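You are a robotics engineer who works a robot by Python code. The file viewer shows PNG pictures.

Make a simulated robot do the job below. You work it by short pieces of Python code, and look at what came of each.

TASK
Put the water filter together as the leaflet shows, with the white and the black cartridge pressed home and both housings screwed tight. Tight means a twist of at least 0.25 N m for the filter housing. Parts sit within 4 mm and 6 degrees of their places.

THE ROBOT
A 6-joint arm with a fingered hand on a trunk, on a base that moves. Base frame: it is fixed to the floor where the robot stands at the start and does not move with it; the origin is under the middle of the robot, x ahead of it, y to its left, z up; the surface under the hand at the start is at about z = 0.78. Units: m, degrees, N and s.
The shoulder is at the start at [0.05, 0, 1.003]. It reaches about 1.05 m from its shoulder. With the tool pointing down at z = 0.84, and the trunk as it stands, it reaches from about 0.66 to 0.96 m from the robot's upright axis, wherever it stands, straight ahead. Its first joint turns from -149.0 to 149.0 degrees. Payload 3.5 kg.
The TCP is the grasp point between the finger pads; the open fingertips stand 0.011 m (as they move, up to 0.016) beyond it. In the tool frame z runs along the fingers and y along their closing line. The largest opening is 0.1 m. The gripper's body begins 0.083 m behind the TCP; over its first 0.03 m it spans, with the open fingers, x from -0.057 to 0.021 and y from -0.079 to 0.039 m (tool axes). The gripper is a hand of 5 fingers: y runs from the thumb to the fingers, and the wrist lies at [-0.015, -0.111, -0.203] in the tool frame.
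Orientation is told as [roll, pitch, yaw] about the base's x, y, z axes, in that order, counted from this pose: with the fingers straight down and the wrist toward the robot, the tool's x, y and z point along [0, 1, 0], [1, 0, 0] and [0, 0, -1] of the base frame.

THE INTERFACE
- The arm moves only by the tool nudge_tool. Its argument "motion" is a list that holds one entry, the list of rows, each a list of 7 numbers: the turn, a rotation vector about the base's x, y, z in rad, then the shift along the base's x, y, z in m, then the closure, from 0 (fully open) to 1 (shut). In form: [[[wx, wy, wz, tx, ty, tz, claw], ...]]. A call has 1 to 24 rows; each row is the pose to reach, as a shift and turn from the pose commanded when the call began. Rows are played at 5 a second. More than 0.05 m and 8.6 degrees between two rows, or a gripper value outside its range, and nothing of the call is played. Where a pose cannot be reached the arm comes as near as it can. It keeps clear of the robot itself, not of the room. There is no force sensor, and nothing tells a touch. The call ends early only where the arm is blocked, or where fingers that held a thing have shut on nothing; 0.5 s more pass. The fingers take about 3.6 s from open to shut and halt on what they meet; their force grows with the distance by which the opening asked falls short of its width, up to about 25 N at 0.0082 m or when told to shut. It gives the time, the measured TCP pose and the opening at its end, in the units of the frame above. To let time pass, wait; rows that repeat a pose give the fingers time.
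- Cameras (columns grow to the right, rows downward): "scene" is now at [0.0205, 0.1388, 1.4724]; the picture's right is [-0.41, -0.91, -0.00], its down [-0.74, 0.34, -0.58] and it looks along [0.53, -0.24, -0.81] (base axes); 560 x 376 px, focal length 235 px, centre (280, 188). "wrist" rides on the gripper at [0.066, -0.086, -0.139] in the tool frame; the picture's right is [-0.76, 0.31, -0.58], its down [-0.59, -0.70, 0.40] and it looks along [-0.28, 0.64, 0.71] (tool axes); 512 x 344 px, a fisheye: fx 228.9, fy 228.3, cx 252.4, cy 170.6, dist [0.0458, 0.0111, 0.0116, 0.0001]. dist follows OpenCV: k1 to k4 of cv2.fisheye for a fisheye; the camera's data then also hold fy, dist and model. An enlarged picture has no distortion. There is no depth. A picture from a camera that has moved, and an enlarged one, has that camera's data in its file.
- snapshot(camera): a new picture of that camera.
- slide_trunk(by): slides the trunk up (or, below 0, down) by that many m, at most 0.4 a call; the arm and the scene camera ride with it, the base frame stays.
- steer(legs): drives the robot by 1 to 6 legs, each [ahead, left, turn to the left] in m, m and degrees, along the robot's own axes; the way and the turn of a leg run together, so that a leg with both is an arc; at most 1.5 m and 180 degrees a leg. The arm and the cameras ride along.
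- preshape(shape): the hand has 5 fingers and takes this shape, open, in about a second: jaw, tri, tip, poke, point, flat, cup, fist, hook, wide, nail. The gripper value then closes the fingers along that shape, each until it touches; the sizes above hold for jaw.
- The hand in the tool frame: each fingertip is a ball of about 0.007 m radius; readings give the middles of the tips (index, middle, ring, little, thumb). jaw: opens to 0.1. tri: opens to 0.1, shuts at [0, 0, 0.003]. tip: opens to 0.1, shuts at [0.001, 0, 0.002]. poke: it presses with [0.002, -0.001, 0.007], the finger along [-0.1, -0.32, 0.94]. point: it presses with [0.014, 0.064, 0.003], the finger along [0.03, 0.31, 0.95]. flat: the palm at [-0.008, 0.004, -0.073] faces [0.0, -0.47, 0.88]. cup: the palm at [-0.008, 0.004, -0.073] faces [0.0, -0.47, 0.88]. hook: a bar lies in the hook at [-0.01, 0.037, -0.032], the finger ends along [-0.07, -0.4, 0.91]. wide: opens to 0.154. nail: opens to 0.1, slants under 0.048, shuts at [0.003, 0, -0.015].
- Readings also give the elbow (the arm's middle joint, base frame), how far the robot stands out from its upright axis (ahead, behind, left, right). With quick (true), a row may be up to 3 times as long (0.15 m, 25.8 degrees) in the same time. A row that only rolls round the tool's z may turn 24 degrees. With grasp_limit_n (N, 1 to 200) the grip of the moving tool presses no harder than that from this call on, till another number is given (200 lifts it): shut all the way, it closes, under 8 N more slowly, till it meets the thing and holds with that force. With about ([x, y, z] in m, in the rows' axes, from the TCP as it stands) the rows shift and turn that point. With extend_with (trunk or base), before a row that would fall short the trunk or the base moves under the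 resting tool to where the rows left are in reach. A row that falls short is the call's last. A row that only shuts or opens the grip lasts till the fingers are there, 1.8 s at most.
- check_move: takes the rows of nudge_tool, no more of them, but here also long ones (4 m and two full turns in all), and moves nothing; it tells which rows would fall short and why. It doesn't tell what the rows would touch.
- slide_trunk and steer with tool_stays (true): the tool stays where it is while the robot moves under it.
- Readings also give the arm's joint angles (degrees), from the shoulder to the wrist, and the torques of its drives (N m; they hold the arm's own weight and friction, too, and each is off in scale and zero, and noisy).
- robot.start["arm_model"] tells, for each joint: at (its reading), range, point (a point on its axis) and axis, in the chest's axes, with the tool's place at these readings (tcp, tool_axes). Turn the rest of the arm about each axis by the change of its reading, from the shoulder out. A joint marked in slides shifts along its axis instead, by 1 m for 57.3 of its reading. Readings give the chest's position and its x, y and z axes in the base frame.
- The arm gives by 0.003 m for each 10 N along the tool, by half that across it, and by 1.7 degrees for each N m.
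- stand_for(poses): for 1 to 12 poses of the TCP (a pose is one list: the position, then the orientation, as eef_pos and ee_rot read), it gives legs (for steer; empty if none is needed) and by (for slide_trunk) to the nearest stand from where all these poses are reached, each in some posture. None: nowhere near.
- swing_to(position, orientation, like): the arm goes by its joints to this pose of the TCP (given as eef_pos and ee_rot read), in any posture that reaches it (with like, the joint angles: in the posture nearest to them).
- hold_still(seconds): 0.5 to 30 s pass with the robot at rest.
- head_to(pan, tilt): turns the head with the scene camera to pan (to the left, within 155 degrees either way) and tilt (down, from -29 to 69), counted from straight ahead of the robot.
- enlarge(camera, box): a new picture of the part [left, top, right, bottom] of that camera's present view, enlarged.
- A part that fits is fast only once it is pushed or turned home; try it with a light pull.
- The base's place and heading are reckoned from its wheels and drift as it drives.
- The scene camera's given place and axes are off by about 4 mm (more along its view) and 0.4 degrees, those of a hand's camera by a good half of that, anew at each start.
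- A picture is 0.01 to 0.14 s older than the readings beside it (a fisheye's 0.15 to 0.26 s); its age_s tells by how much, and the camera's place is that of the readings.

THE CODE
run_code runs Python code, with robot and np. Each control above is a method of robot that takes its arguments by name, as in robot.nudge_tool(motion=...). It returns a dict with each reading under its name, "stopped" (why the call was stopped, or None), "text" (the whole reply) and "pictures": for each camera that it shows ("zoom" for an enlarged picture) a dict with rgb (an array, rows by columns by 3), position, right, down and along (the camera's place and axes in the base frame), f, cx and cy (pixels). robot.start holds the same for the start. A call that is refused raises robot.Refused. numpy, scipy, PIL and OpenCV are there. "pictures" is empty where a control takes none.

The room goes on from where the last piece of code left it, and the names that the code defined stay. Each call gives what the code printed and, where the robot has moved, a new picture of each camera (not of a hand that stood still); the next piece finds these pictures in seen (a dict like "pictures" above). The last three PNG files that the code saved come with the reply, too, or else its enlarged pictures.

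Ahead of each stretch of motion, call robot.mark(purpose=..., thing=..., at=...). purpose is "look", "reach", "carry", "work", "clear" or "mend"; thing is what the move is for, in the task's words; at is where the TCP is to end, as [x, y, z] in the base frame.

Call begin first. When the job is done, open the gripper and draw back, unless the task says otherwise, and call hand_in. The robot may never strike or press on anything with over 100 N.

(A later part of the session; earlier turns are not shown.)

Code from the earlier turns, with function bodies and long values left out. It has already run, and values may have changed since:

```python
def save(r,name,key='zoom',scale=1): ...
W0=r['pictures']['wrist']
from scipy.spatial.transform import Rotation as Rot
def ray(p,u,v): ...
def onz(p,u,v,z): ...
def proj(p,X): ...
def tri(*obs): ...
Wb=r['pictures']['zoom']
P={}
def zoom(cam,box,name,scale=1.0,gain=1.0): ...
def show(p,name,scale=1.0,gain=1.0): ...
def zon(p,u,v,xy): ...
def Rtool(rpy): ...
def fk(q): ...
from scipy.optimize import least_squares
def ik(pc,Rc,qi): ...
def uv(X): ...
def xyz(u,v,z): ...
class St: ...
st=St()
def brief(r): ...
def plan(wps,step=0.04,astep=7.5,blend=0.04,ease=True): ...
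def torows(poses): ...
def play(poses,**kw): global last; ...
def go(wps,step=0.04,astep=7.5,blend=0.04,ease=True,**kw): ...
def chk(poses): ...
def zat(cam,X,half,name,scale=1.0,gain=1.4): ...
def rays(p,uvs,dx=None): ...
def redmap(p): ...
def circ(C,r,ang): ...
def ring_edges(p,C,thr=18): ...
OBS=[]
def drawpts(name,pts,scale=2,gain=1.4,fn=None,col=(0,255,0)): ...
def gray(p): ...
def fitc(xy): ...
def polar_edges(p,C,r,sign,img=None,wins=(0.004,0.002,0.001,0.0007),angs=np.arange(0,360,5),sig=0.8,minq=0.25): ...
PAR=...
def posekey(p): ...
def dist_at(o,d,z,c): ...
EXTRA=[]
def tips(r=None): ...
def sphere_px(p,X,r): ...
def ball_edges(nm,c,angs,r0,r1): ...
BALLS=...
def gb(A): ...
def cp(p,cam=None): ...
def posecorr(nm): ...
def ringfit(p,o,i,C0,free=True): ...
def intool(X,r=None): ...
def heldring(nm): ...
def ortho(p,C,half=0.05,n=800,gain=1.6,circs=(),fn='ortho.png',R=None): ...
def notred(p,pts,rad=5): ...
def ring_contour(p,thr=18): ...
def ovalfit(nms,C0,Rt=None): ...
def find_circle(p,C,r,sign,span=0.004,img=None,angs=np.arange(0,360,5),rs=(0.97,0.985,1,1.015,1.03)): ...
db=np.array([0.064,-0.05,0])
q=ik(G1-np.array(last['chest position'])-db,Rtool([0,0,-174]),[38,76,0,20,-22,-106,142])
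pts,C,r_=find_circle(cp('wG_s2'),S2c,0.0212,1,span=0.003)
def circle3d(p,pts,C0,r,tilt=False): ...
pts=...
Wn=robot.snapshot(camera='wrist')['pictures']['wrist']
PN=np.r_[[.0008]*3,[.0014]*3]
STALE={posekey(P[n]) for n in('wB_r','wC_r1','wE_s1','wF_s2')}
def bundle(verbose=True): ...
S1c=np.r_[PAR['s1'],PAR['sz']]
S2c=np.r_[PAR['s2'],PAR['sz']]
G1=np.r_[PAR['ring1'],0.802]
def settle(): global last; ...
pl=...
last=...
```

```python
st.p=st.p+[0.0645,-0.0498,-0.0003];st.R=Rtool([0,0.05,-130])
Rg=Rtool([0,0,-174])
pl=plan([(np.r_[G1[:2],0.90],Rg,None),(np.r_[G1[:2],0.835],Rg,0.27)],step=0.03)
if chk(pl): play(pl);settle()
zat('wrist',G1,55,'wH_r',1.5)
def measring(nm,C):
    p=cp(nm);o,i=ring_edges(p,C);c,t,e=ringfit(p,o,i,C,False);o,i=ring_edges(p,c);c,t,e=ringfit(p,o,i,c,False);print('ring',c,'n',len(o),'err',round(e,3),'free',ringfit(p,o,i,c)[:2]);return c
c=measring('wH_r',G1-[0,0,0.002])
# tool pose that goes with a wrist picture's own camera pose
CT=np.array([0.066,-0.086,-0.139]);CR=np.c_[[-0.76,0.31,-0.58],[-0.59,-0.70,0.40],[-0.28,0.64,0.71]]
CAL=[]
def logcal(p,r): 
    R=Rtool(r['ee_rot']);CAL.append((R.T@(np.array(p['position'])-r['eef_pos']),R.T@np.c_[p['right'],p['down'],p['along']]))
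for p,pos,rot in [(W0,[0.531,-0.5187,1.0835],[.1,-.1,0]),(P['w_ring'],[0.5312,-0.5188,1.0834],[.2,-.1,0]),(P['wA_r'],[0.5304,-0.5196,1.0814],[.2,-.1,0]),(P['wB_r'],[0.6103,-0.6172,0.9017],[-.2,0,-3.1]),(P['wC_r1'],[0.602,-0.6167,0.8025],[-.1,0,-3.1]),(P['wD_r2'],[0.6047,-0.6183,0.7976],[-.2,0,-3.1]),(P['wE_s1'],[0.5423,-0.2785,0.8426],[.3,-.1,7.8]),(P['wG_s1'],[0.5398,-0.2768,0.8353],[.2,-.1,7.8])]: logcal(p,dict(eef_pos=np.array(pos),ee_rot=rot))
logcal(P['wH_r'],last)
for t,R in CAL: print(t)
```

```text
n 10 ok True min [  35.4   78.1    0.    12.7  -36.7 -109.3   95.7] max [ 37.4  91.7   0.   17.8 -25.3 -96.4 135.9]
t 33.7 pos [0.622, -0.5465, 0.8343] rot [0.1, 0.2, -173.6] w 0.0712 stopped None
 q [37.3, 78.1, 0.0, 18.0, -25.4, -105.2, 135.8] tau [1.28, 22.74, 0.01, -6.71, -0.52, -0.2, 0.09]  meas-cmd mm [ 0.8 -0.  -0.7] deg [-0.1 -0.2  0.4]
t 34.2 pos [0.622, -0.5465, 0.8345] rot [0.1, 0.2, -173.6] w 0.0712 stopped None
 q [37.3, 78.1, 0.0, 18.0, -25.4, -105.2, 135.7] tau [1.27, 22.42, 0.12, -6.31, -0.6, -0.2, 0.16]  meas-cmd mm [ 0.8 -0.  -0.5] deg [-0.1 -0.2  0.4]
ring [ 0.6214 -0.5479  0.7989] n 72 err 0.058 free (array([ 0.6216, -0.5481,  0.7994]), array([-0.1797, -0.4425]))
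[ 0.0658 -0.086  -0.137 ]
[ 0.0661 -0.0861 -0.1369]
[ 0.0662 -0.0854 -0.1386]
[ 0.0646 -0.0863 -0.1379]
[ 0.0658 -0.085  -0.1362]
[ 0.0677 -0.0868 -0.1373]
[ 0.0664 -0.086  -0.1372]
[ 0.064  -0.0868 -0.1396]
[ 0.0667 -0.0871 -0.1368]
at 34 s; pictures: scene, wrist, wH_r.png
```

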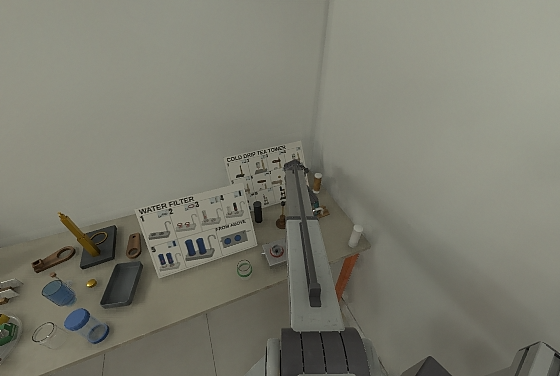

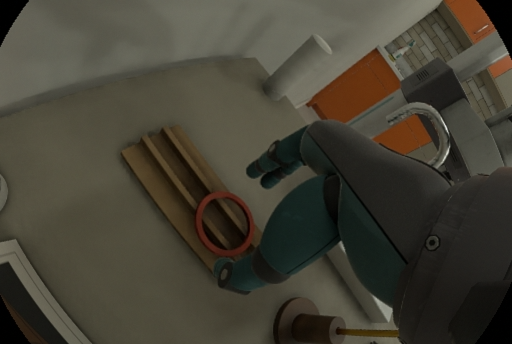

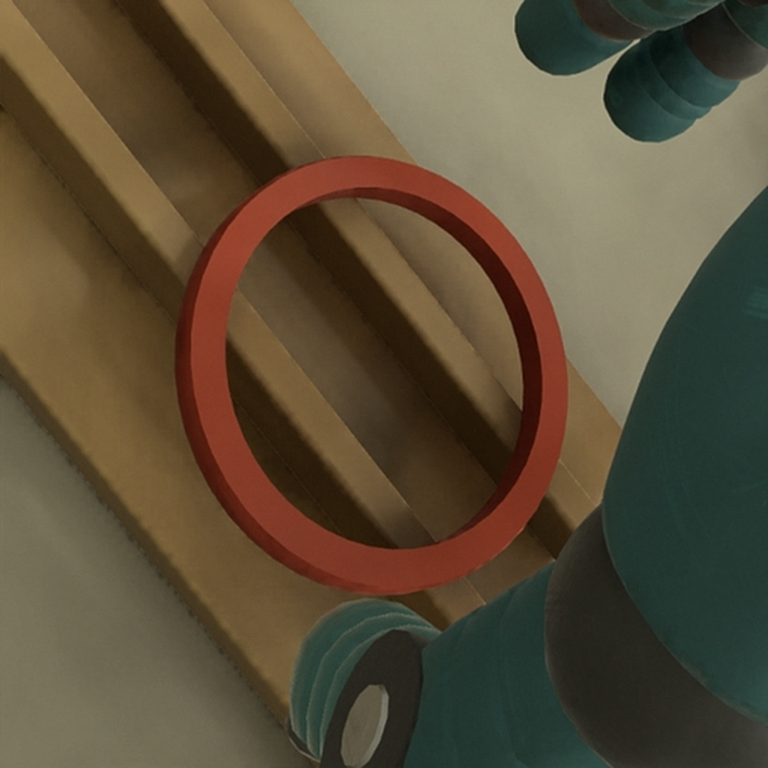

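```python
def mount(): return np.mean([c[0] for c in CAL],0),Rot.from_matrix([c[1] for c in CAL]).mean().as_matrix()
def tnom(p):
    if isinstance(p,str): p=P[p]
    t,R=mount();q=dict(p);q['position']=t;q['right'],q['down'],q['along']=R.T;return q
def tp(p): return cp(tnom(p),'w')
def add_balls(nm,ft,which=(0,1,4)):
    p=tp(nm)
    for k in which:
        X=np.array(ft[k]);sp=sphere_px(p,X,0.0077 if k==4 else 0.0066);c=sp.mean(0);rad=np.linalg.norm(sp-c,axis=1).mean()
        e=ball_edges(nm,c,range(165,266,10) if k==4 else range(80,216,12),rad*0.7,rad*1.35)
        e=e[(e.min(1)>3)&(e.max(1)<508)]
        BALLS.append((nm,X,e,int(k==4)))
BALLS[:]=[]
ftB=[[0.0092,0.0461,0.0021],[-0.0089,0.0467,0.0037],0,0,[-0.0003,-0.0476,0.0032]]
add_balls('wB_ix',ftB,(0,1));add_balls('wB_th',ftB,(4,))
add_balls('wC_r2',[[0.0086,0.0463,0.0024],[-0.0088,0.0464,0.0042],0,0,[0.0006,-0.0471,0.0033]])
add_balls('wG_s1',[[0.0081,0.0401,0.0041],[-0.0084,0.0402,0.0038],0,0,[-0.0004,-0.0409,0.0035]],(0,1))
add_balls('wF_s1',[[0.009,0.0343,0.004],[-0.0085,0.0337,0.0035],0,0,0],(0,1))
T=tips();zat('wrist',T[0],25,'wH_ix');add_balls('wH_ix',last['fingertips'],(0,1));add_balls('wH_r',last['fingertips'],(4,))
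def gb(A):
    res=[(A['rb']-0.007)/0.0007]
    for nm,X,pts,k in BALLS:
        o,d=rays(TN[nm],pts,A['cw']);res.append((np.linalg.norm(np.cross(X-o,d),axis=1)-A['rb'][k])/0.001)
    return np.concatenate(res)
TN={b[0]:tnom(b[0]) for b in BALLS};EXTRA[:]=[gb];bundle()
def toolpose(nm=None):
    """best estimate of the tool pose: reading, the picture's camera pose and the command"""
    ps=[np.array(last['eef_pos']),st.p];Rs=[Rtool(last['ee_rot'])]
    if nm:
        p=P[nm];t,Rm=mount();R=Rot.from_matrix(np.c_[p['right'],p['down'],p['along']]@Rm.T).as_matrix();ps.append(np.array(p['position'])-R@t);Rs.append(R)
    return np.mean(ps,0),Rot.from_matrix(Rs).mean().as_matrix()
def wp(nm,pos=None):
    """wrist picture placed by the commanded position and the measured orientation"""
    _,R=toolpose(nm);q=tp(nm);q['position']=(st.p if pos is None else pos)+R@q['position']
    for k in('right','down','along'): q[k]=R@q[k]
    return q
p=wp('wH_r');o,i=ring_edges(p,c);c,t,e=ringfit(p,o,i,c,False);print(c,toolpose('wH_r')[0],st.p)
```

```text
ring1 [ 0.621  -0.5473] +- [0.0008 0.0007]
ring2 [ 0.6012 -0.6166] +- [0.0009 0.0008]
rz [0.8023] +- [0.0014]
ro [0.0294] +- [0.0001]
ri [0.0248] +- [0.0001]
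rh [0.0039] +- [0.0001]
s1 [ 0.5391 -0.2791] +- [0.0008 0.0005]
s2 [ 0.5113 -0.3696] +- [0.0007 0.0005]
sz [0.8286] +- [0.0013]
sr [0.0211] +- [0.]
cw [-0.0002 -0.0011 -0.0023  0.0008  0.0026  0.0007] +- [0.0004 0.0004 0.0011 0.0015 0.0013 0.0015]
cs [ 0.0056 -0.0005 -0.004   0.0058  0.0024 -0.0045] +- [0.002  0.0018 0.0023 0.0019 0.0019 0.0018]
rb [0.0068 0.0075] +- [0.0003 0.0003]
pose noise [0.0011 0.0008 0.0015 0.0003 0.0003 0.0005] cost 144.35848697750313
[ 0.6198 -0.5469  0.7999] [ 0.622  -0.5466  0.8345] [ 0.6212 -0.5465  0.835 ]
at 34 s; pictures: wH_ix.png
```

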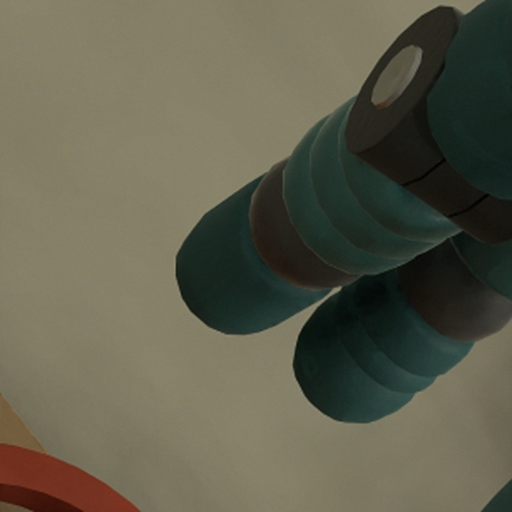

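```python
g=np.r_[c[:2],0.802]
robot.mark(purpose='reach',thing='second sealing ring',at=g.tolist())
pl=plan([(g,None,0.32)],step=0.02)+[(g,st.R,0.50)]
if chk(pl): play(pl,grasp_limit_n=8);settle()
print(last['fingertips'])
zat('wrist',g,55,'wI_r',1.5)
def ovalfit_t(nm,zprior=0.002):
    p=tp(nm);o,d=rays(p,ring_contour(p));ro,ri=PAR['ro'][0],PAR['ri'][0]
    def f(x):
        R=Rot.from_rotvec([x[2],x[3],0]).as_matrix();oo=R.T@(o-np.r_[x[:2],zprior]);dd=d@R;rs=[]
        for z in(0.002,-0.002):
            X=oo+dd*((z-oo[2])/dd[:,2])[:,None];t=np.arctan2(X[:,1],X[:,0]);rs.append(np.hypot(X[:,0],X[:,1])-x[4]*np.cos(2*t)-x[5]*np.sin(2*t)+x[6])
        e1=np.minimum(*rs)-ro;e2=np.maximum(*rs)-ri;return np.where(abs(e1)<abs(e2),e1,e2)*1000
    sc=[.001]*2+[.03]*2+[.001]*3
    s=least_squares(f,[0,0,0,0,.002,0,0],loss='cauchy',f_scale=1,x_scale=sc);s=least_squares(f,s.x,loss='cauchy',f_scale=.2,x_scale=sc);x=s.x
    print('oval xy',(x[:2]*1000).round(1),'tilt',np.degrees(x[2:4]).round(1),'oval,shrink',(x[4:]*1000).round(2),'med',np.median(abs(s.fun)).round(3));return x
ovalfit_t('wI_r')
```

```text
n 4 ok True min [  37.5   75.8    0.    18.   -25.3 -104.7  136.1] max [  37.5   77.5    0.    18.2  -25.1 -103.1  136.8]
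t 36.5 pos [0.6202, -0.5471, 0.8005] rot [0.1, 0.2, -173.6] w 0.0426 stopped None
 q [37.5, 75.8, 0.0, 18.3, -25.2, -103.0, 136.6] tau [0.59, 21.95, -0.17, -7.37, -0.6, -0.24, 0.17]  meas-cmd mm [ 0.4 -0.2 -1.5] deg [-0.1 -0.2  0.4]
t 37.0 pos [0.6201, -0.547, 0.8005] rot [0.1, 0.2, -173.6] w 0.0376 stopped None
 q [37.5, 75.8, 0.0, 18.3, -25.2, -103.0, 136.6] tau [0.88, 22.21, 0.0, -7.31, -0.61, -0.13, 0.09]  meas-cmd mm [ 0.3 -0.1 -1.5] deg [-0.1 -0.2  0.4]
[[0.0096, 0.0246, 0.0032], [-0.0084, 0.0235, 0.0033], [-0.0229, -0.0176, -0.0472], [-0.0321, -0.0168, -0.0561], [0.0002, -0.0289, 0.0037]]
oval xy [-0.6  1.6] tilt [-13.6  -5.6] oval,shrink [3.68 0.58 3.55] med 0.537
at 37 s; pictures: scene, wrist, wI_r.png
```

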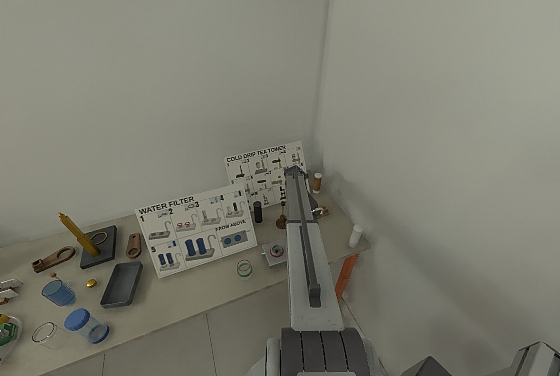

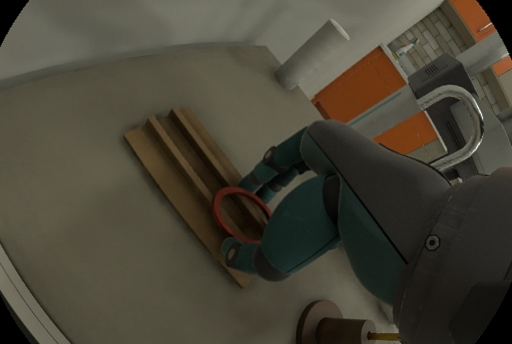

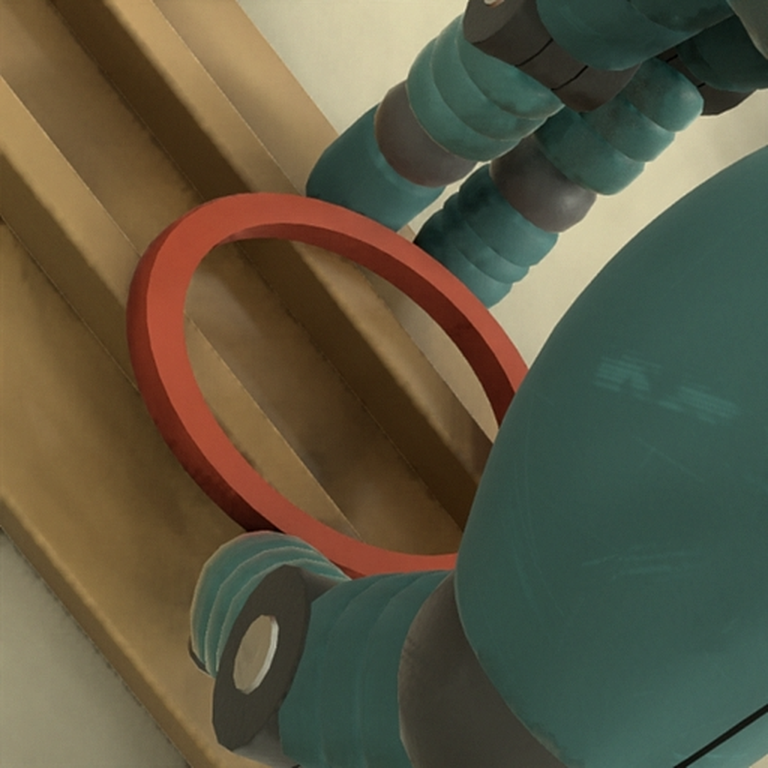

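```python
S1c=np.r_[PAR['s1'],PAR['sz']];S2c=np.r_[PAR['s2'],PAR['sz']]
robot.mark(purpose='carry',thing='second sealing ring',at=(S2c+[0,0,0.006]).tolist())
p0=st.p.copy()
play([(p0+[0,0,0.002],st.R,0.5),(p0+[0,0,0.006],st.R,0.5),(p0+[0,0,0.012],st.R,0.5)],grasp_limit_n=1.2)
print(last['fingertips'])
zat('wrist',st.p,55,'wJ_r',1.5);ovalfit_t('wJ_r')
```

```text
t 38.0 pos [0.6194, -0.5468, 0.8132] rot [0.1, 0.2, -173.6] w 0.0368 stopped None
 q [37.5, 76.6, 0.0, 18.1, -25.3, -103.7, 136.2] tau [0.9, 22.16, 0.04, -6.72, -0.61, -0.25, 0.13]  meas-cmd mm [-0.4  0.1 -0.8] deg [-0.1 -0.2  0.4]
[[0.0096, 0.0246, 0.0032], [-0.0084, 0.0235, 0.0033], [-0.024, -0.0172, -0.0422], [-0.0332, -0.0161, -0.0489], [0.0002, -0.0289, 0.0037]]
oval xy [-0.8  1.2] tilt [-13.6  -4.1] oval,shrink [3.6  0.28 3.05] med 0.456
at 38 s; pictures: scene, wrist, wJ_r.png
```

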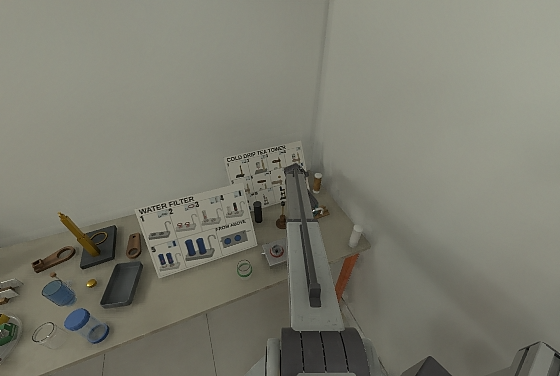

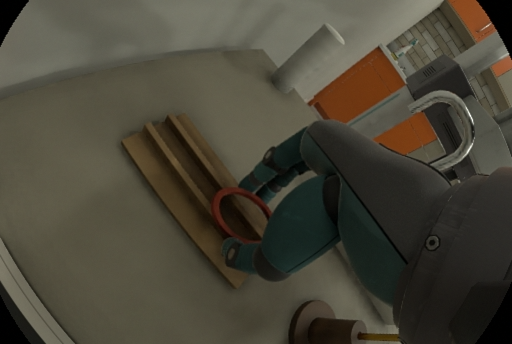

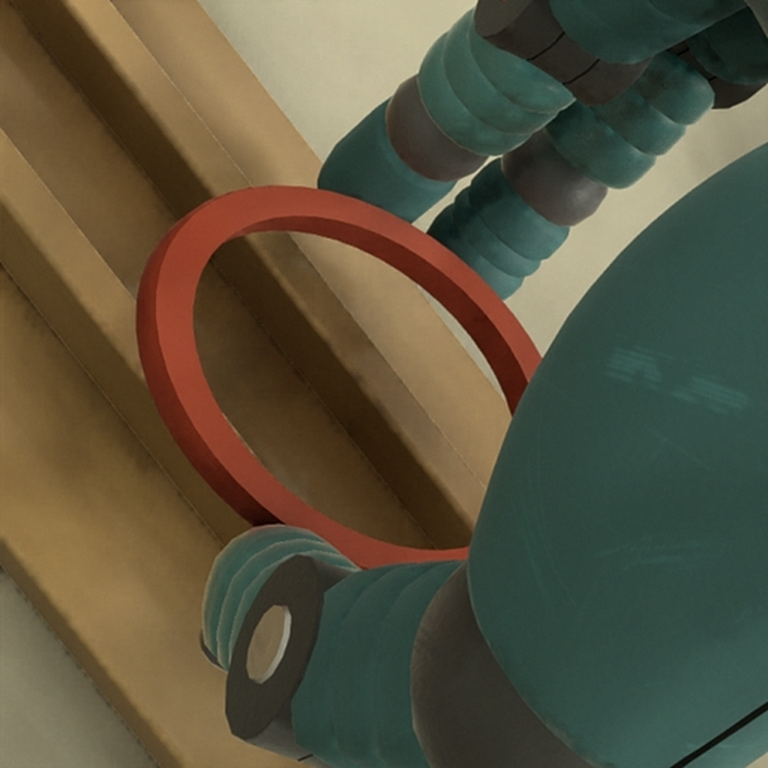

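```python
Rp=Rtool([0,0,-150]);hov=S2c+[-0.001,0,0.022]
pl=plan([(p0+[0,0,0.12],[0,0,-168],None),([0.61,-0.53,1.02],Rp,None),([0.53,-0.385,1.025],None,None),(hov+[0,0,0.11],None,None),(hov,None,None)],step=0.035,blend=0.03)
if chk(pl): play(pl);settle()
print(last['fingertips'])
zat('wrist',S2c+[0,0,0.008],60,'wK_s2',1.5);logcal(P['wK_s2'],last);x=ovalfit_t('wK_s2')
def meas_socket(nm,C0,span=0.004):
    p=wp(nm);pts,C,r_=find_circle(p,C0,0.0211,1,span=span);pts=notred(p,pts);c=circle3d(p,pts,C,PAR['sr'][0]);print(nm,'socket',c,'n',len(pts),'rel',(c-st.p));drawpts(nm,pts,1);return c,pts
c2,pts2=meas_socket('wK_s2',S2c)
if zat('wrist',S1c,40,'wK_s1',1): c1,pts1=meas_socket('wK_s1',S1c)
```

```text
n 17 ok True min [  27.5   74.9    0.     4.   -34.5 -110.1  109.9] max [ 37.4  92.4   0.   17.7 -25.8 -96.  135. ]
t 41.9 pos [0.5095, -0.3678, 0.8512] rot [0.0, -0.2, -149.9] w 0.0368 stopped None
 q [27.4, 74.9, 0.0, 4.9, -30.8, -96.2, 125.1] tau [1.19, 16.11, -0.01, -7.73, -0.58, -0.05, 0.08]  meas-cmd mm [-0.8  1.8  0.6] deg [-0.1  0.2  0.1]
t 42.4 pos [0.5096, -0.3679, 0.8516] rot [0.0, -0.2, -149.9] w 0.0368 stopped None
 q [27.4, 75.0, 0.0, 4.9, -30.8, -96.2, 125.1] tau [0.44, 16.22, -0.17, -7.98, -0.69, -0.05, 0.15]  meas-cmd mm [-0.7  1.7  1. ] deg [-0.1  0.2  0.1]
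[[0.0096, 0.0246, 0.0032], [-0.0084, 0.0235, 0.0033], [-0.024, -0.0172, -0.0422], [-0.0332, -0.0161, -0.0489], [0.0002, -0.0289, 0.0037]]
oval xy [-0.7  0.9] tilt [-15.3  -4.7] oval,shrink [3.69 0.43 3.04] med 0.397
wK_s2 socket [ 0.5127 -0.3699  0.8271] n 43 rel [ 0.0024 -0.0003 -0.0235]
wK_s1 socket [ 0.5402 -0.2793  0.8267] n 46 rel [ 0.03    0.0903 -0.0238]
at 42 s; pictures: scene, wrist, wK_s2_o.png, wK_s1.png, wK_s1_o.png
```

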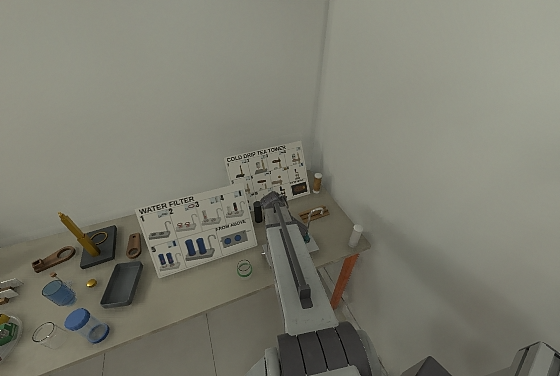

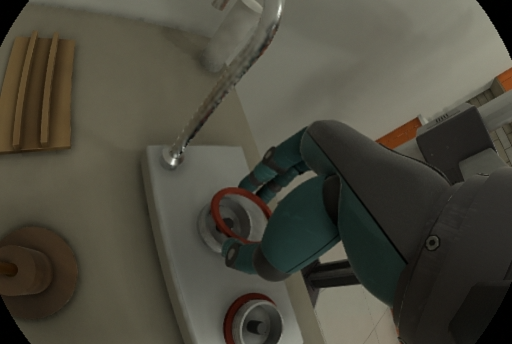

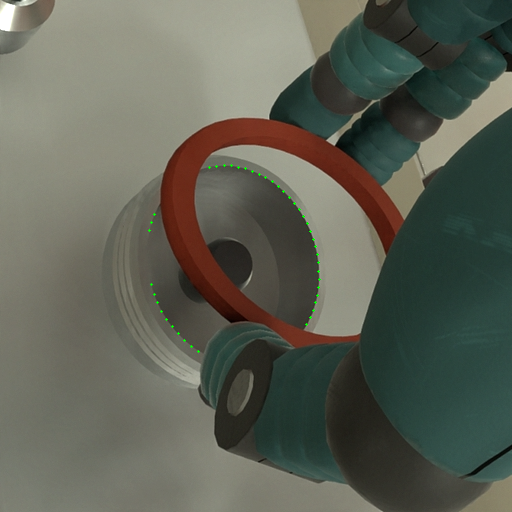

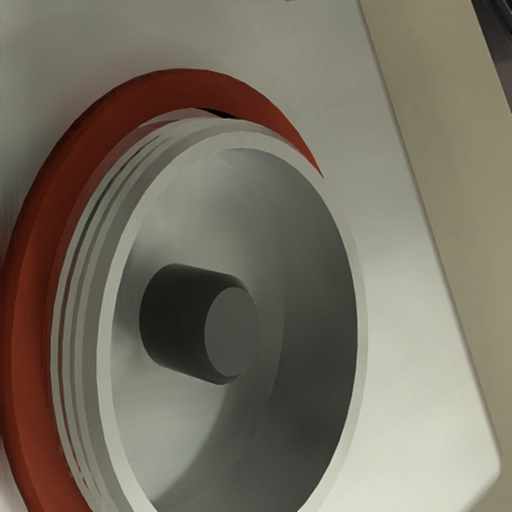

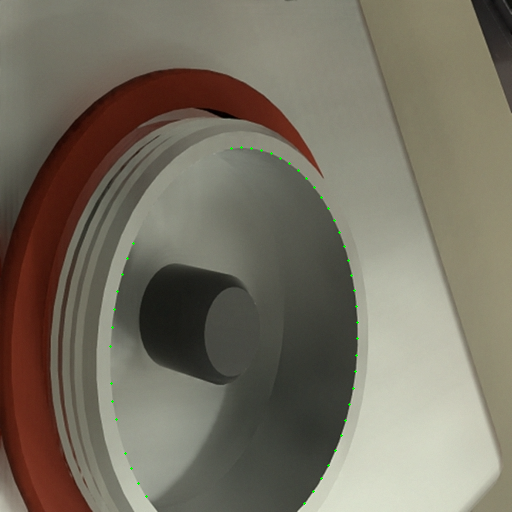

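```python
g=c2+[0,0,0.012]
play([(g+[0,0,0.004],st.R,0.5),(g,st.R,0.5),(g,st.R,0.455),(g-[0,0,0.003],st.R,0.40),(g-[0,0,0.003],st.R,0.33)])
print(last['fingertips'])
zat('wrist',S2c,60,'wL_s2',1.5);
zat('scene',[0.372,-0.592,0.84],24,'s_white2',2);
```

```text
t 44.5 pos [0.5128, -0.3701, 0.8362] rot [0.0, -0.2, -149.9] w 0.0666 stopped None
 q [27.3, 73.5, 0.0, 5.3, -30.7, -95.0, 125.8] tau [1.25, 16.55, 0.45, -8.54, -0.69, -0.03, 0.12]  meas-cmd mm [ 0.1 -0.2  0.1] deg [-0.1  0.2  0.1]
[[0.0082, 0.0398, 0.004], [-0.0076, 0.0396, 0.0045], [-0.0242, -0.0164, -0.041], [-0.033, -0.0156, -0.0493], [0.0005, -0.0408, 0.0024]]
at 45 s; pictures: scene, wrist, wL_s2.png, s_white2.png
```

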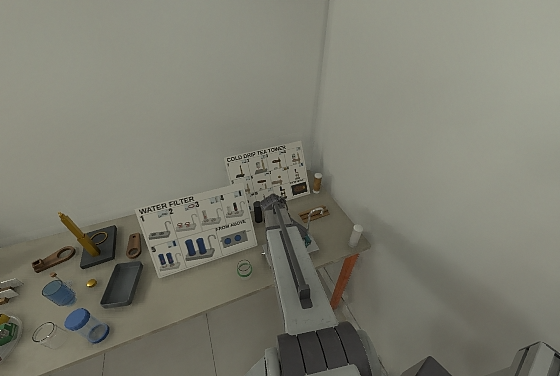

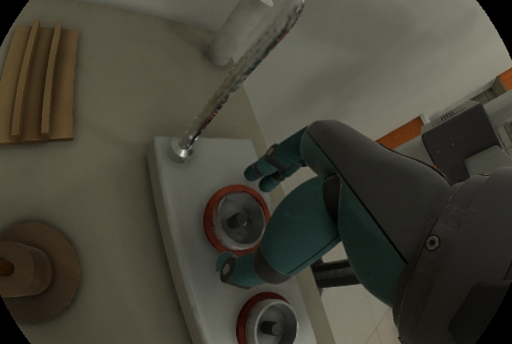

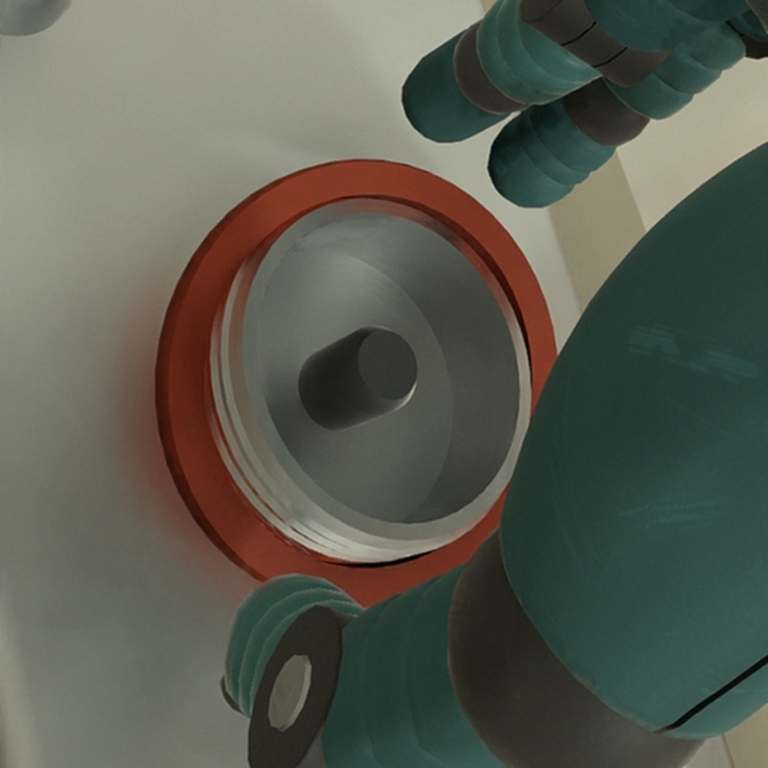

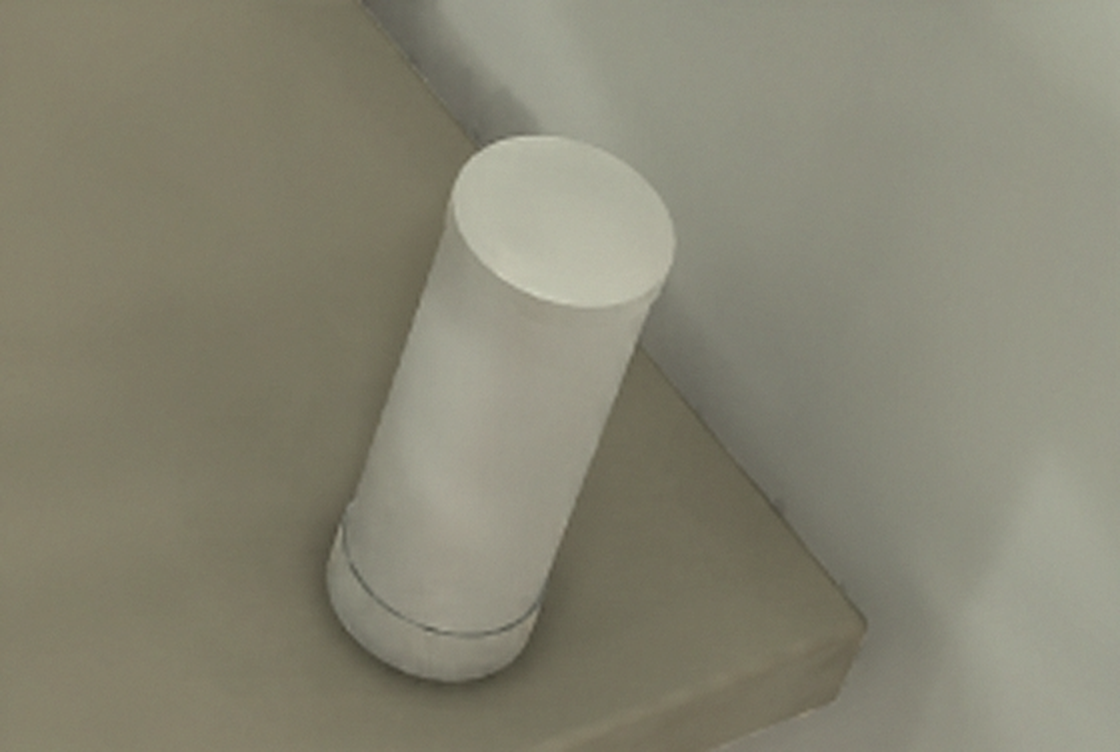

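```python
settle()
zat('wrist',S2c,60,'wL_s2',1.5);logcal(P['wL_s2'],last)
c2,pts2=meas_socket('wL_s2',c2,0.002)
def ringpose(p,C0):
    o,d=rays(p,ring_contour(p));ro=PAR['ro'][0]
    keep=dist_at(o,d,C0[2],C0)>0.027;d=d[keep]
    def f(x):
        R=Rot.from_rotvec([x[3],x[4],0]).as_matrix();oo=R.T@(o-x[:3]);dd=d@R
        return np.r_[(np.minimum(dist_at(oo,dd,.002,[0,0]),dist_at(oo,dd,-.002,[0,0]))-ro)*1000,np.repeat((x[:2]-C0[:2])*200,10)]
    s=least_squares(f,np.r_[C0,0,0],loss='cauchy',f_scale=1);s=least_squares(f,s.x,loss='cauchy',f_scale=.2);print('ring',s.x[:3],np.degrees(s.x[3:]).round(1),np.median(abs(s.fun)).round(2))
ringpose(wp('wL_s2'),c2-[0,0,0.010]);ringpose(wp('wK_s1',hov),c1-[0,0,0.016])
print('white top',tri((cp('s_white'),563/2,220/2),(cp('s_white2'),564/2,221/2),(cp(Wb,'w'),561/1.5,443/1.5)))
zat('wrist',[0.37,-0.59,0.85],55,'wL_white',1);show(P['wL_s2'],'wL_s2',1.5,1.4)
```

```text
t 45.0 pos [0.5128, -0.3701, 0.8363] rot [0.0, -0.2, -149.9] w 0.0667 stopped None
 q [27.3, 73.6, 0.0, 5.3, -30.7, -95.0, 125.8] tau [1.02, 15.97, -0.15, -8.75, -0.73, -0.11, 0.14]  meas-cmd mm [ 0.1 -0.2  0.2] deg [-0.1  0.2  0.1]
wL_s2 socket [ 0.5125 -0.3692  0.8282] n 47 rel [-0.0003  0.0007 -0.0079]
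ring [ 0.5117 -0.3694  0.8144] [-0.7 -2.3] 0.11
ring [ 0.5396 -0.28    0.814 ] [-1.6 -0.7] 0.13
white top (array([ 0.3722, -0.5886,  0.9003]), [0.0004895697423816093, 0.0004198216652808913, 0.00010628136524308099])
at 45 s; pictures: scene, wrist, wL_s2_o.png, wL_white.png, wL_s2.png
```

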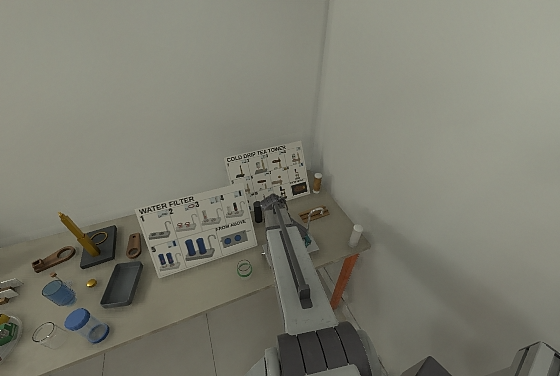

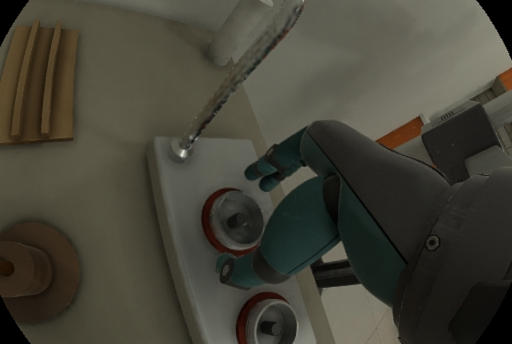

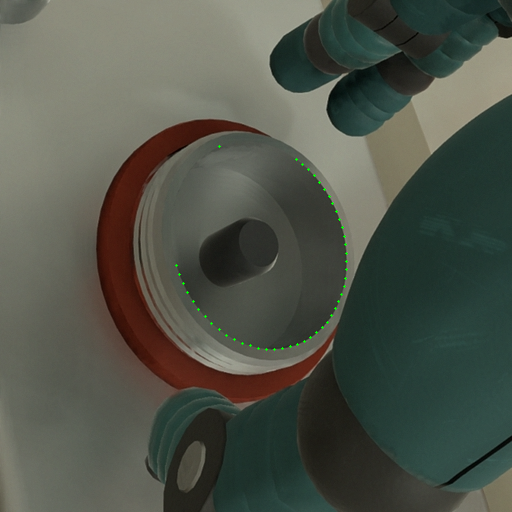

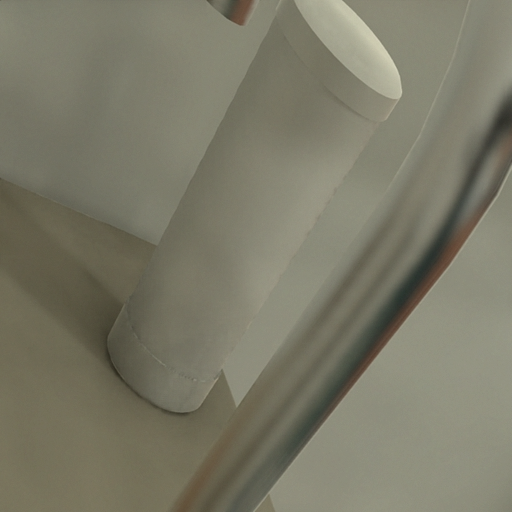

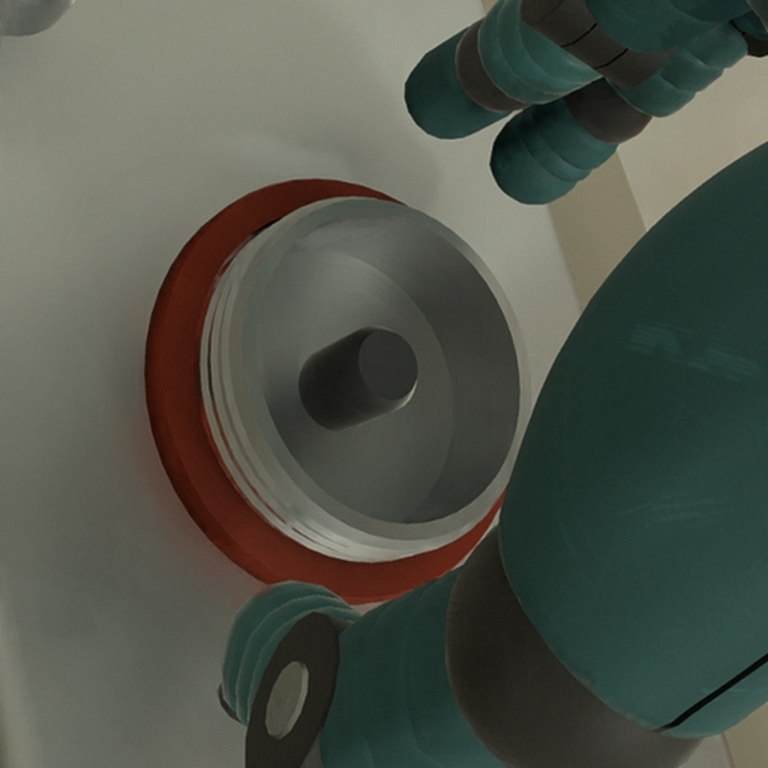

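```python
WT=np.array([0.3722,-0.5886,0.9003]);Rg=Rtool([0,0,-130])
robot.mark(purpose='reach',thing='white cartridge',at=(WT-[0,0,0.015]).tolist())
pl=plan([(st.p+[0,0,0.04],None,None),(xyz(0.545,-0.24,0.95),[0,0,-140],None),(WT+[0,0,0.06],Rg,0.35),(WT+[0,0,0.03],Rg,0.36)],step=0.035,blend=0.025)
if chk(pl): play(pl);settle()
zat('wrist',WT-[0,0,0.03],55,'wM_w',1.5);logcal(P['wM_w'],last)
p=wp('wM_w');pts,C,r_=find_circle(p,WT,0.0195,-1,span=0.004,rs=(0.95,0.975,1,1.025,1.05));print(len(pts),C,r_);drawpts('wM_w',pts,2)
for nm in('s_white','s_white2'):
    _,C_,r2=find_circle(cp(nm),WT,0.0195,-1,span=0.002,rs=(0.95,0.975,1,1.025,1.05));print(nm,C_,r2)
```

```text
n 13 ok True min [ 27.5  75.3   0.    0.7 -37.1 -97.9  81.7] max [ 54.6  85.8   0.    5.  -30.7 -75.7 124.9]
t 48.2 pos [0.3719, -0.5889, 0.9294] rot [-0.2, 0.4, -130.1] w 0.065 stopped None
 q [54.5, 82.9, 0.0, 4.1, -36.8, -75.9, 82.5] tau [0.37, 16.49, 0.17, -4.19, -0.89, 0.52, 0.25]  meas-cmd mm [-0.3 -0.3 -0.9] deg [ 0.4 -0.1 -0.1]
t 48.7 pos [0.3722, -0.589, 0.9292] rot [-0.2, 0.3, -130.1] w 0.065 stopped None
 q [54.5, 82.9, 0.0, 4.1, -36.8, -75.9, 82.6] tau [1.26, 16.43, 0.18, -4.6, -0.81, 0.51, 0.1]  meas-cmd mm [ 0.  -0.4 -1.1] deg [ 0.4 -0.  -0.1]
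49 [ 0.3745 -0.5905  0.9003] 0.019657712681661502
s_white [ 0.3719 -0.5889  0.9003] 0.019729309194696586
s_white2 [ 0.373  -0.5887  0.9003] 0.019728779071281705
at 49 s; pictures: scene, wrist, wM_w.png, wM_w_o.png
```

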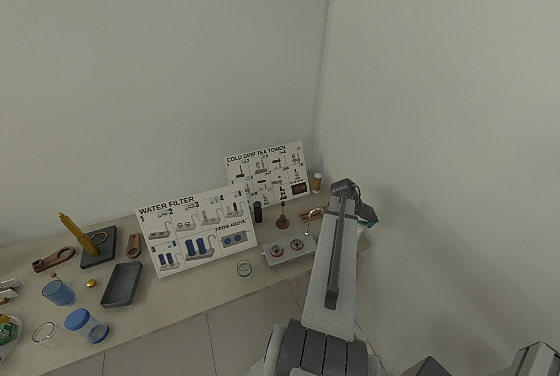

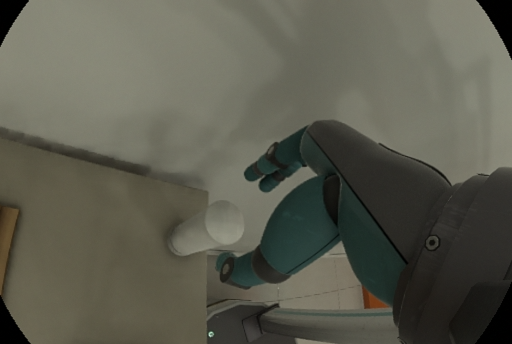

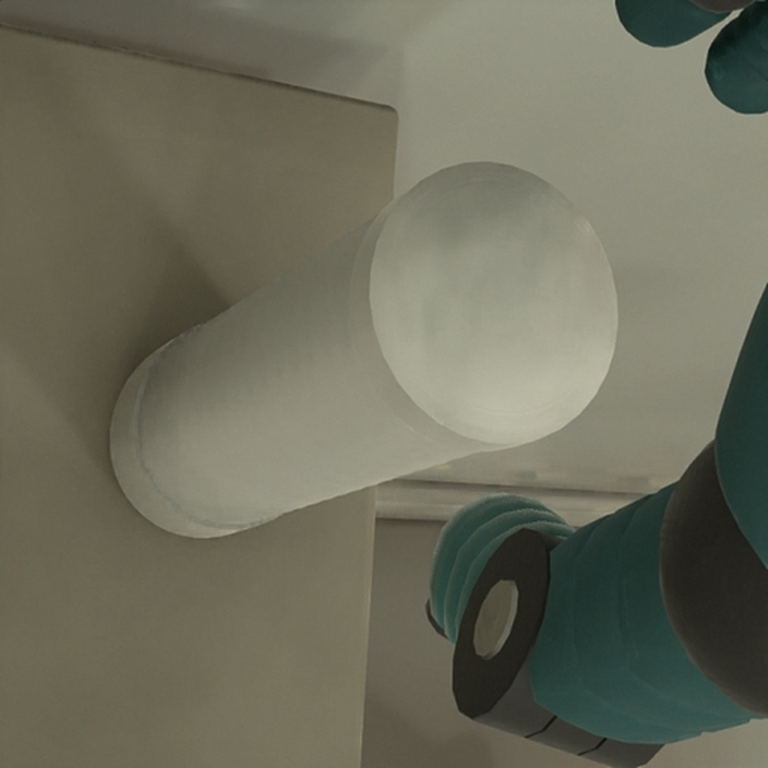

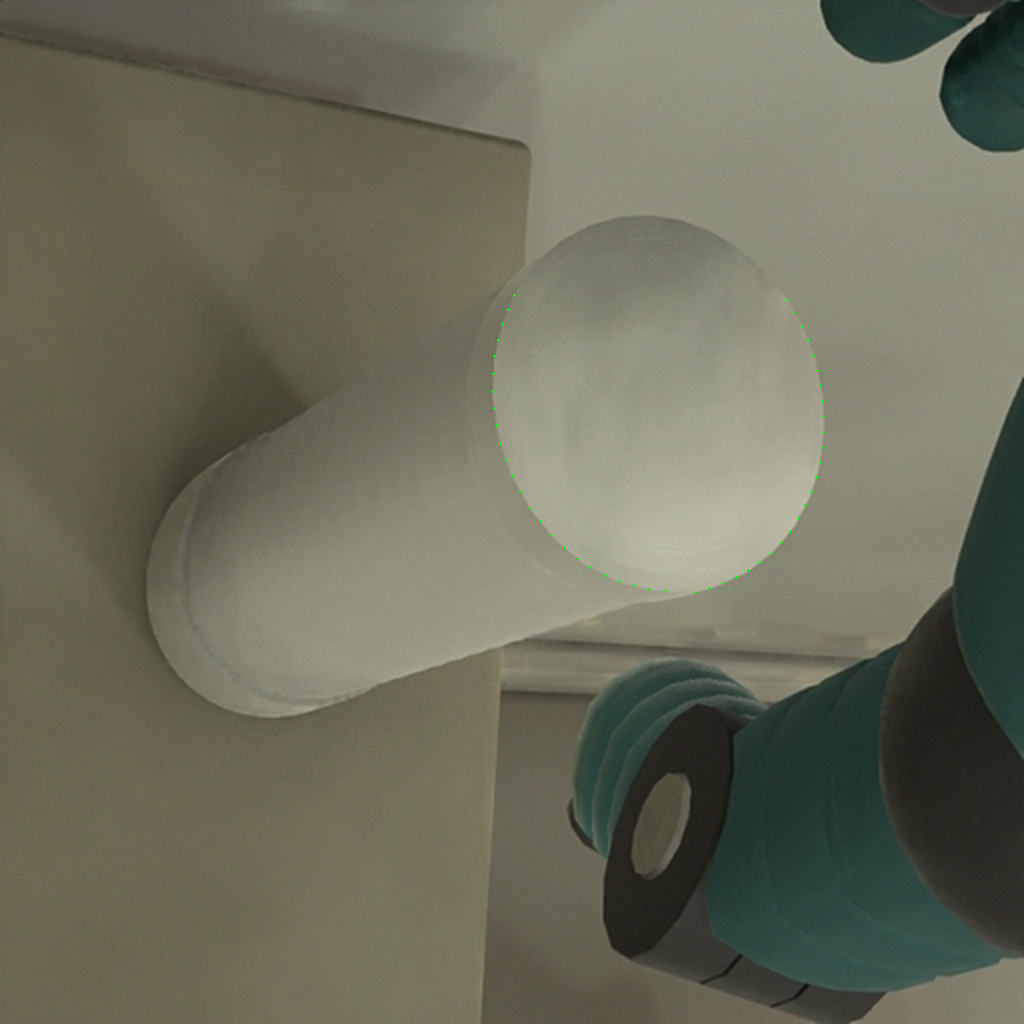

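```python
RC=0.0197
ct=circle3d(p,pts,C,RC);print('top',ct)
def near_angs(p,C,half=80,step=4):
    d=np.array(p['position'])-C;a=np.degrees(np.arctan2(d[1],d[0]));return a+np.arange(-half,half+1,step)
Cb=np.r_[ct[:2],0.782];pb,Cb_,rb=find_circle(p,Cb,0.020,-1,span=0.002,angs=near_angs(p,Cb),rs=(1,));print('bottom',len(pb),Cb_,rb)
o,d=rays(p,pb);s=least_squares(lambda x:(dist_at(o,d,x[0],ct)-x[1])*1000,[0.782,0.02],loss='cauchy',f_scale=.2);print('bottom z,r',s.x,np.abs(s.fun).mean())
print(circle3d(p,pb,Cb_,RC))
zat('scene',[0.525,-0.32,0.82],30,'s_m',2)
for n,c_ in(('s1',S1c),('s2',S2c)): print(n,find_circle(cp('s_m'),c_,0.0211,1,span=0.003,rs=(1,))[1:])
g=ct-[0,0,0.016]
robot.mark(purpose='reach',thing='white cartridge',at=g.tolist())
pl=plan([(g,None,0.48)],step=0.02)+[(g,st.R,0.54),(g,st.R,1.0)]
if chk(pl): play(pl,grasp_limit_n=200);settle()
print(last['fingertips'])
zat('wrist',g-[0,0,0.03],60,'wN_w',1.5);logcal(P['wN_w'],last)
```

```text
top [ 0.3743 -0.5905  0.8999]
bottom 41 [ 0.3735 -0.5907  0.782 ] 0.01982109567259792
bottom z,r [0.7842 0.0197] 0.02212284970703078
[ 0.3741 -0.5906  0.7838]
s1 (array([ 0.5401, -0.2786,  0.8286]), np.float64(0.021088905446802517))
s2 (array([ 0.5123, -0.3692,  0.8286]), np.float64(0.02109273104236318))
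n 6 ok True min [ 54.5  78.2   0.    4.2 -37.8 -75.   83.2] max [ 54.5  82.    0.    4.7 -37.1 -72.   85.7]
t 52.1 pos [0.3744, -0.5894, 0.8818] rot [-0.2, 0.4, -130.1] w 0.0268 stopped None
 q [54.4, 78.2, 0.0, 4.7, -37.6, -72.2, 85.6] tau [1.11, 17.15, 0.1, -6.37, -0.81, 0.46, 0.07]  meas-cmd mm [ 0.1  1.1 -2.1] deg [ 0.4 -0.1 -0.1]
t 52.6 pos [0.3743, -0.5894, 0.8818] rot [-0.2, 0.4, -130.1] w 0.0263 stopped None
 q [54.4, 78.2, 0.0, 4.7, -37.6, -72.2, 85.6] tau [0.63, 17.03, 0.25, -6.4, -0.8, 0.49, 0.11]  meas-cmd mm [ 0.   1.1 -2.1] deg [ 0.4 -0.1 -0.1]
[[0.0087, 0.02, 0.0035], [-0.0103, 0.0205, 0.0027], [-0.0224, -0.0193, -0.053], [-0.0313, -0.0173, -0.0624], [-0.0003, -0.0252, 0.0026]]
at 53 s; pictures: scene, wrist, s_m.png, wN_w.png
```

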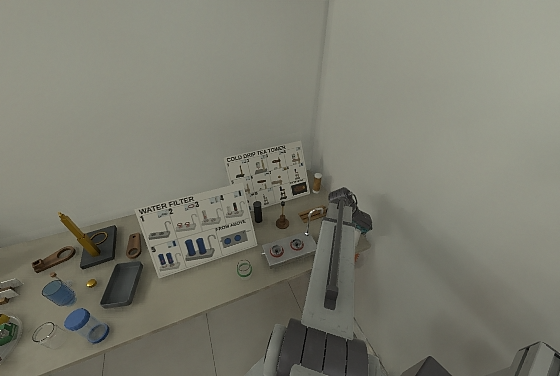

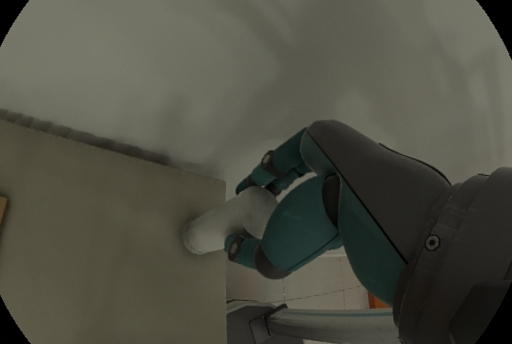

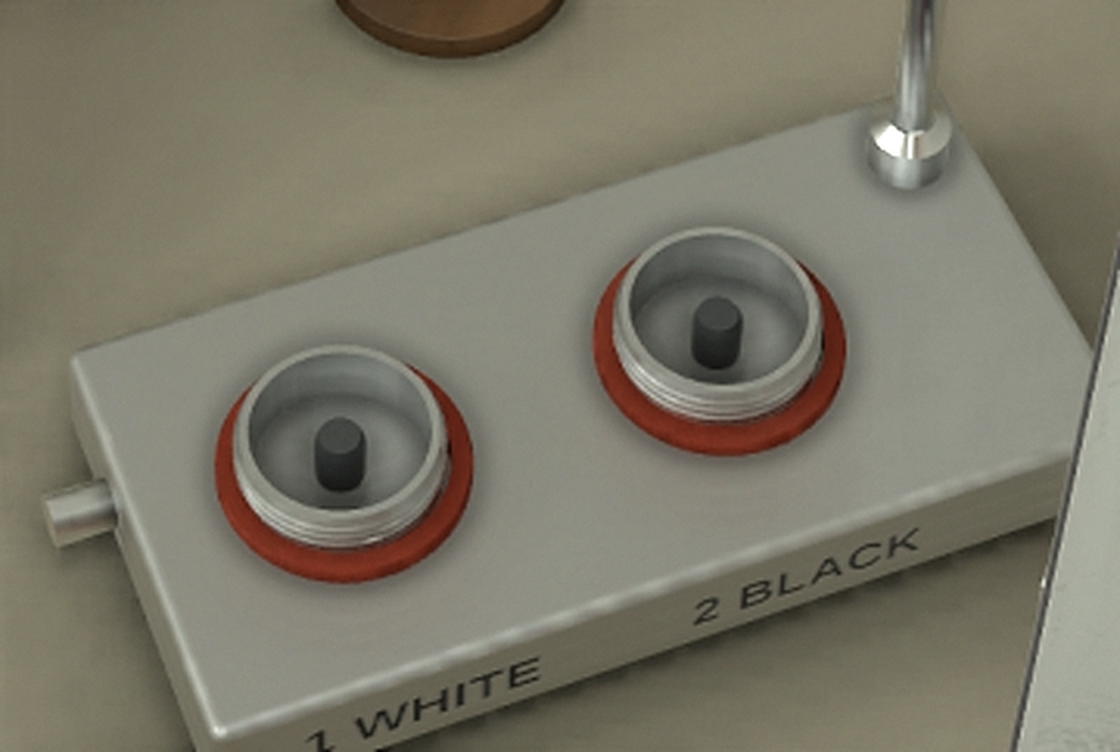

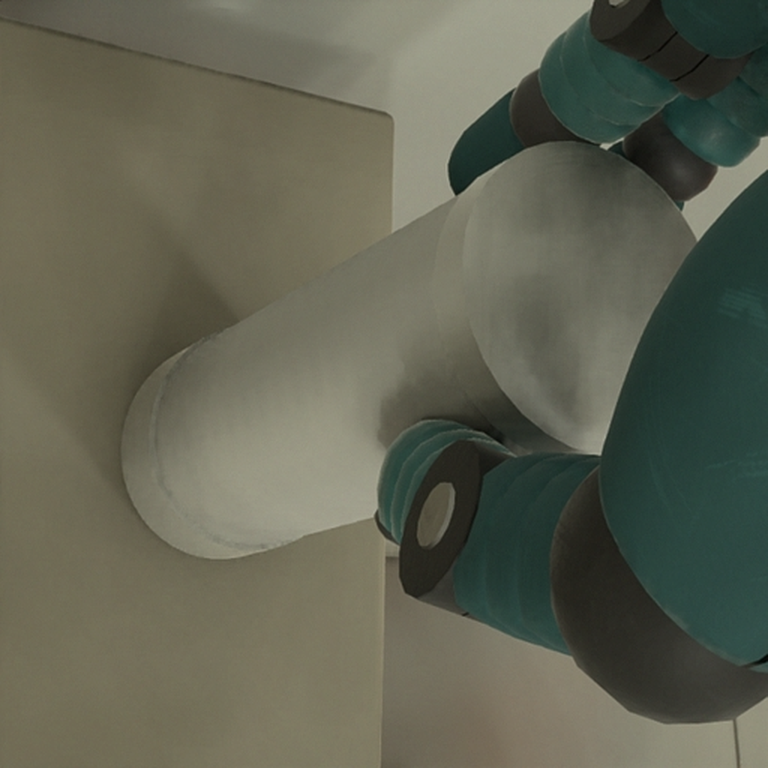

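```python
LC=0.116
def cylfit(p,pt,pb,top0,bot0,L,rt,rb):
    ot,dt=rays(p,pt);ob,db_=rays(p,pb)
    def f(x):
        R=Rot.from_rotvec([x[3],x[4],0]).as_matrix()
        return np.r_[dist_at(R.T@(ot-x[:3]),dt@R,L,[0,0])-rt,dist_at(R.T@(ob-x[:3]),db_@R,0,[0,0])-rb]*1000
    s=least_squares(f,np.r_[bot0,0,0],loss='soft_l1',f_scale=.3,x_scale=[.001]*3+[.01]*2);s=least_squares(f,s.x,loss='cauchy',f_scale=.15,x_scale=[.001]*3+[.01]*2)
    ax=Rot.from_rotvec([s.x[3],s.x[4],0]).apply([0,0,1]);print('bottom',s.x[:3],'top',s.x[:3]+L*ax,'tilt',np.degrees(s.x[3:]).round(2),'med',np.median(abs(s.fun)).round(3),'bottom-tcp',s.x[:3]-st.p)
    return s.x[:3],ax
def meas_cart(nm,top0,bot0,sb=0,span=0.004):
    p=wp(nm);pt,C,r1=find_circle(p,top0,RC,0,span=0.003,rs=(0.985,1,1.015));pt=notred(p,pt)
    pb,Cb,r2=find_circle(p,bot0,RC,sb,span=span,angs=near_angs(p,bot0),rs=(1,));print(len(pt),len(pb),r1,r2)
    drawpts(nm,np.r_[pt,pb],2,fn='cart.png');return cylfit(p,pt,pb,C,Cb,LC,RC,RC)
b,ax=meas_cart('wN_w',ct+[0,0,0.001],ct-[0,0,0.115],-1)
```

```text
29 41 0.019841030082049186 0.01962497246543448
bottom [ 0.3728 -0.5898  0.7844] top [ 0.3742 -0.5887  0.9004] tilt [-0.57  0.67] med 0.024 bottom-tcp [-0.0015  0.0007 -0.0995]
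at 53 s; pictures: cart.png
```

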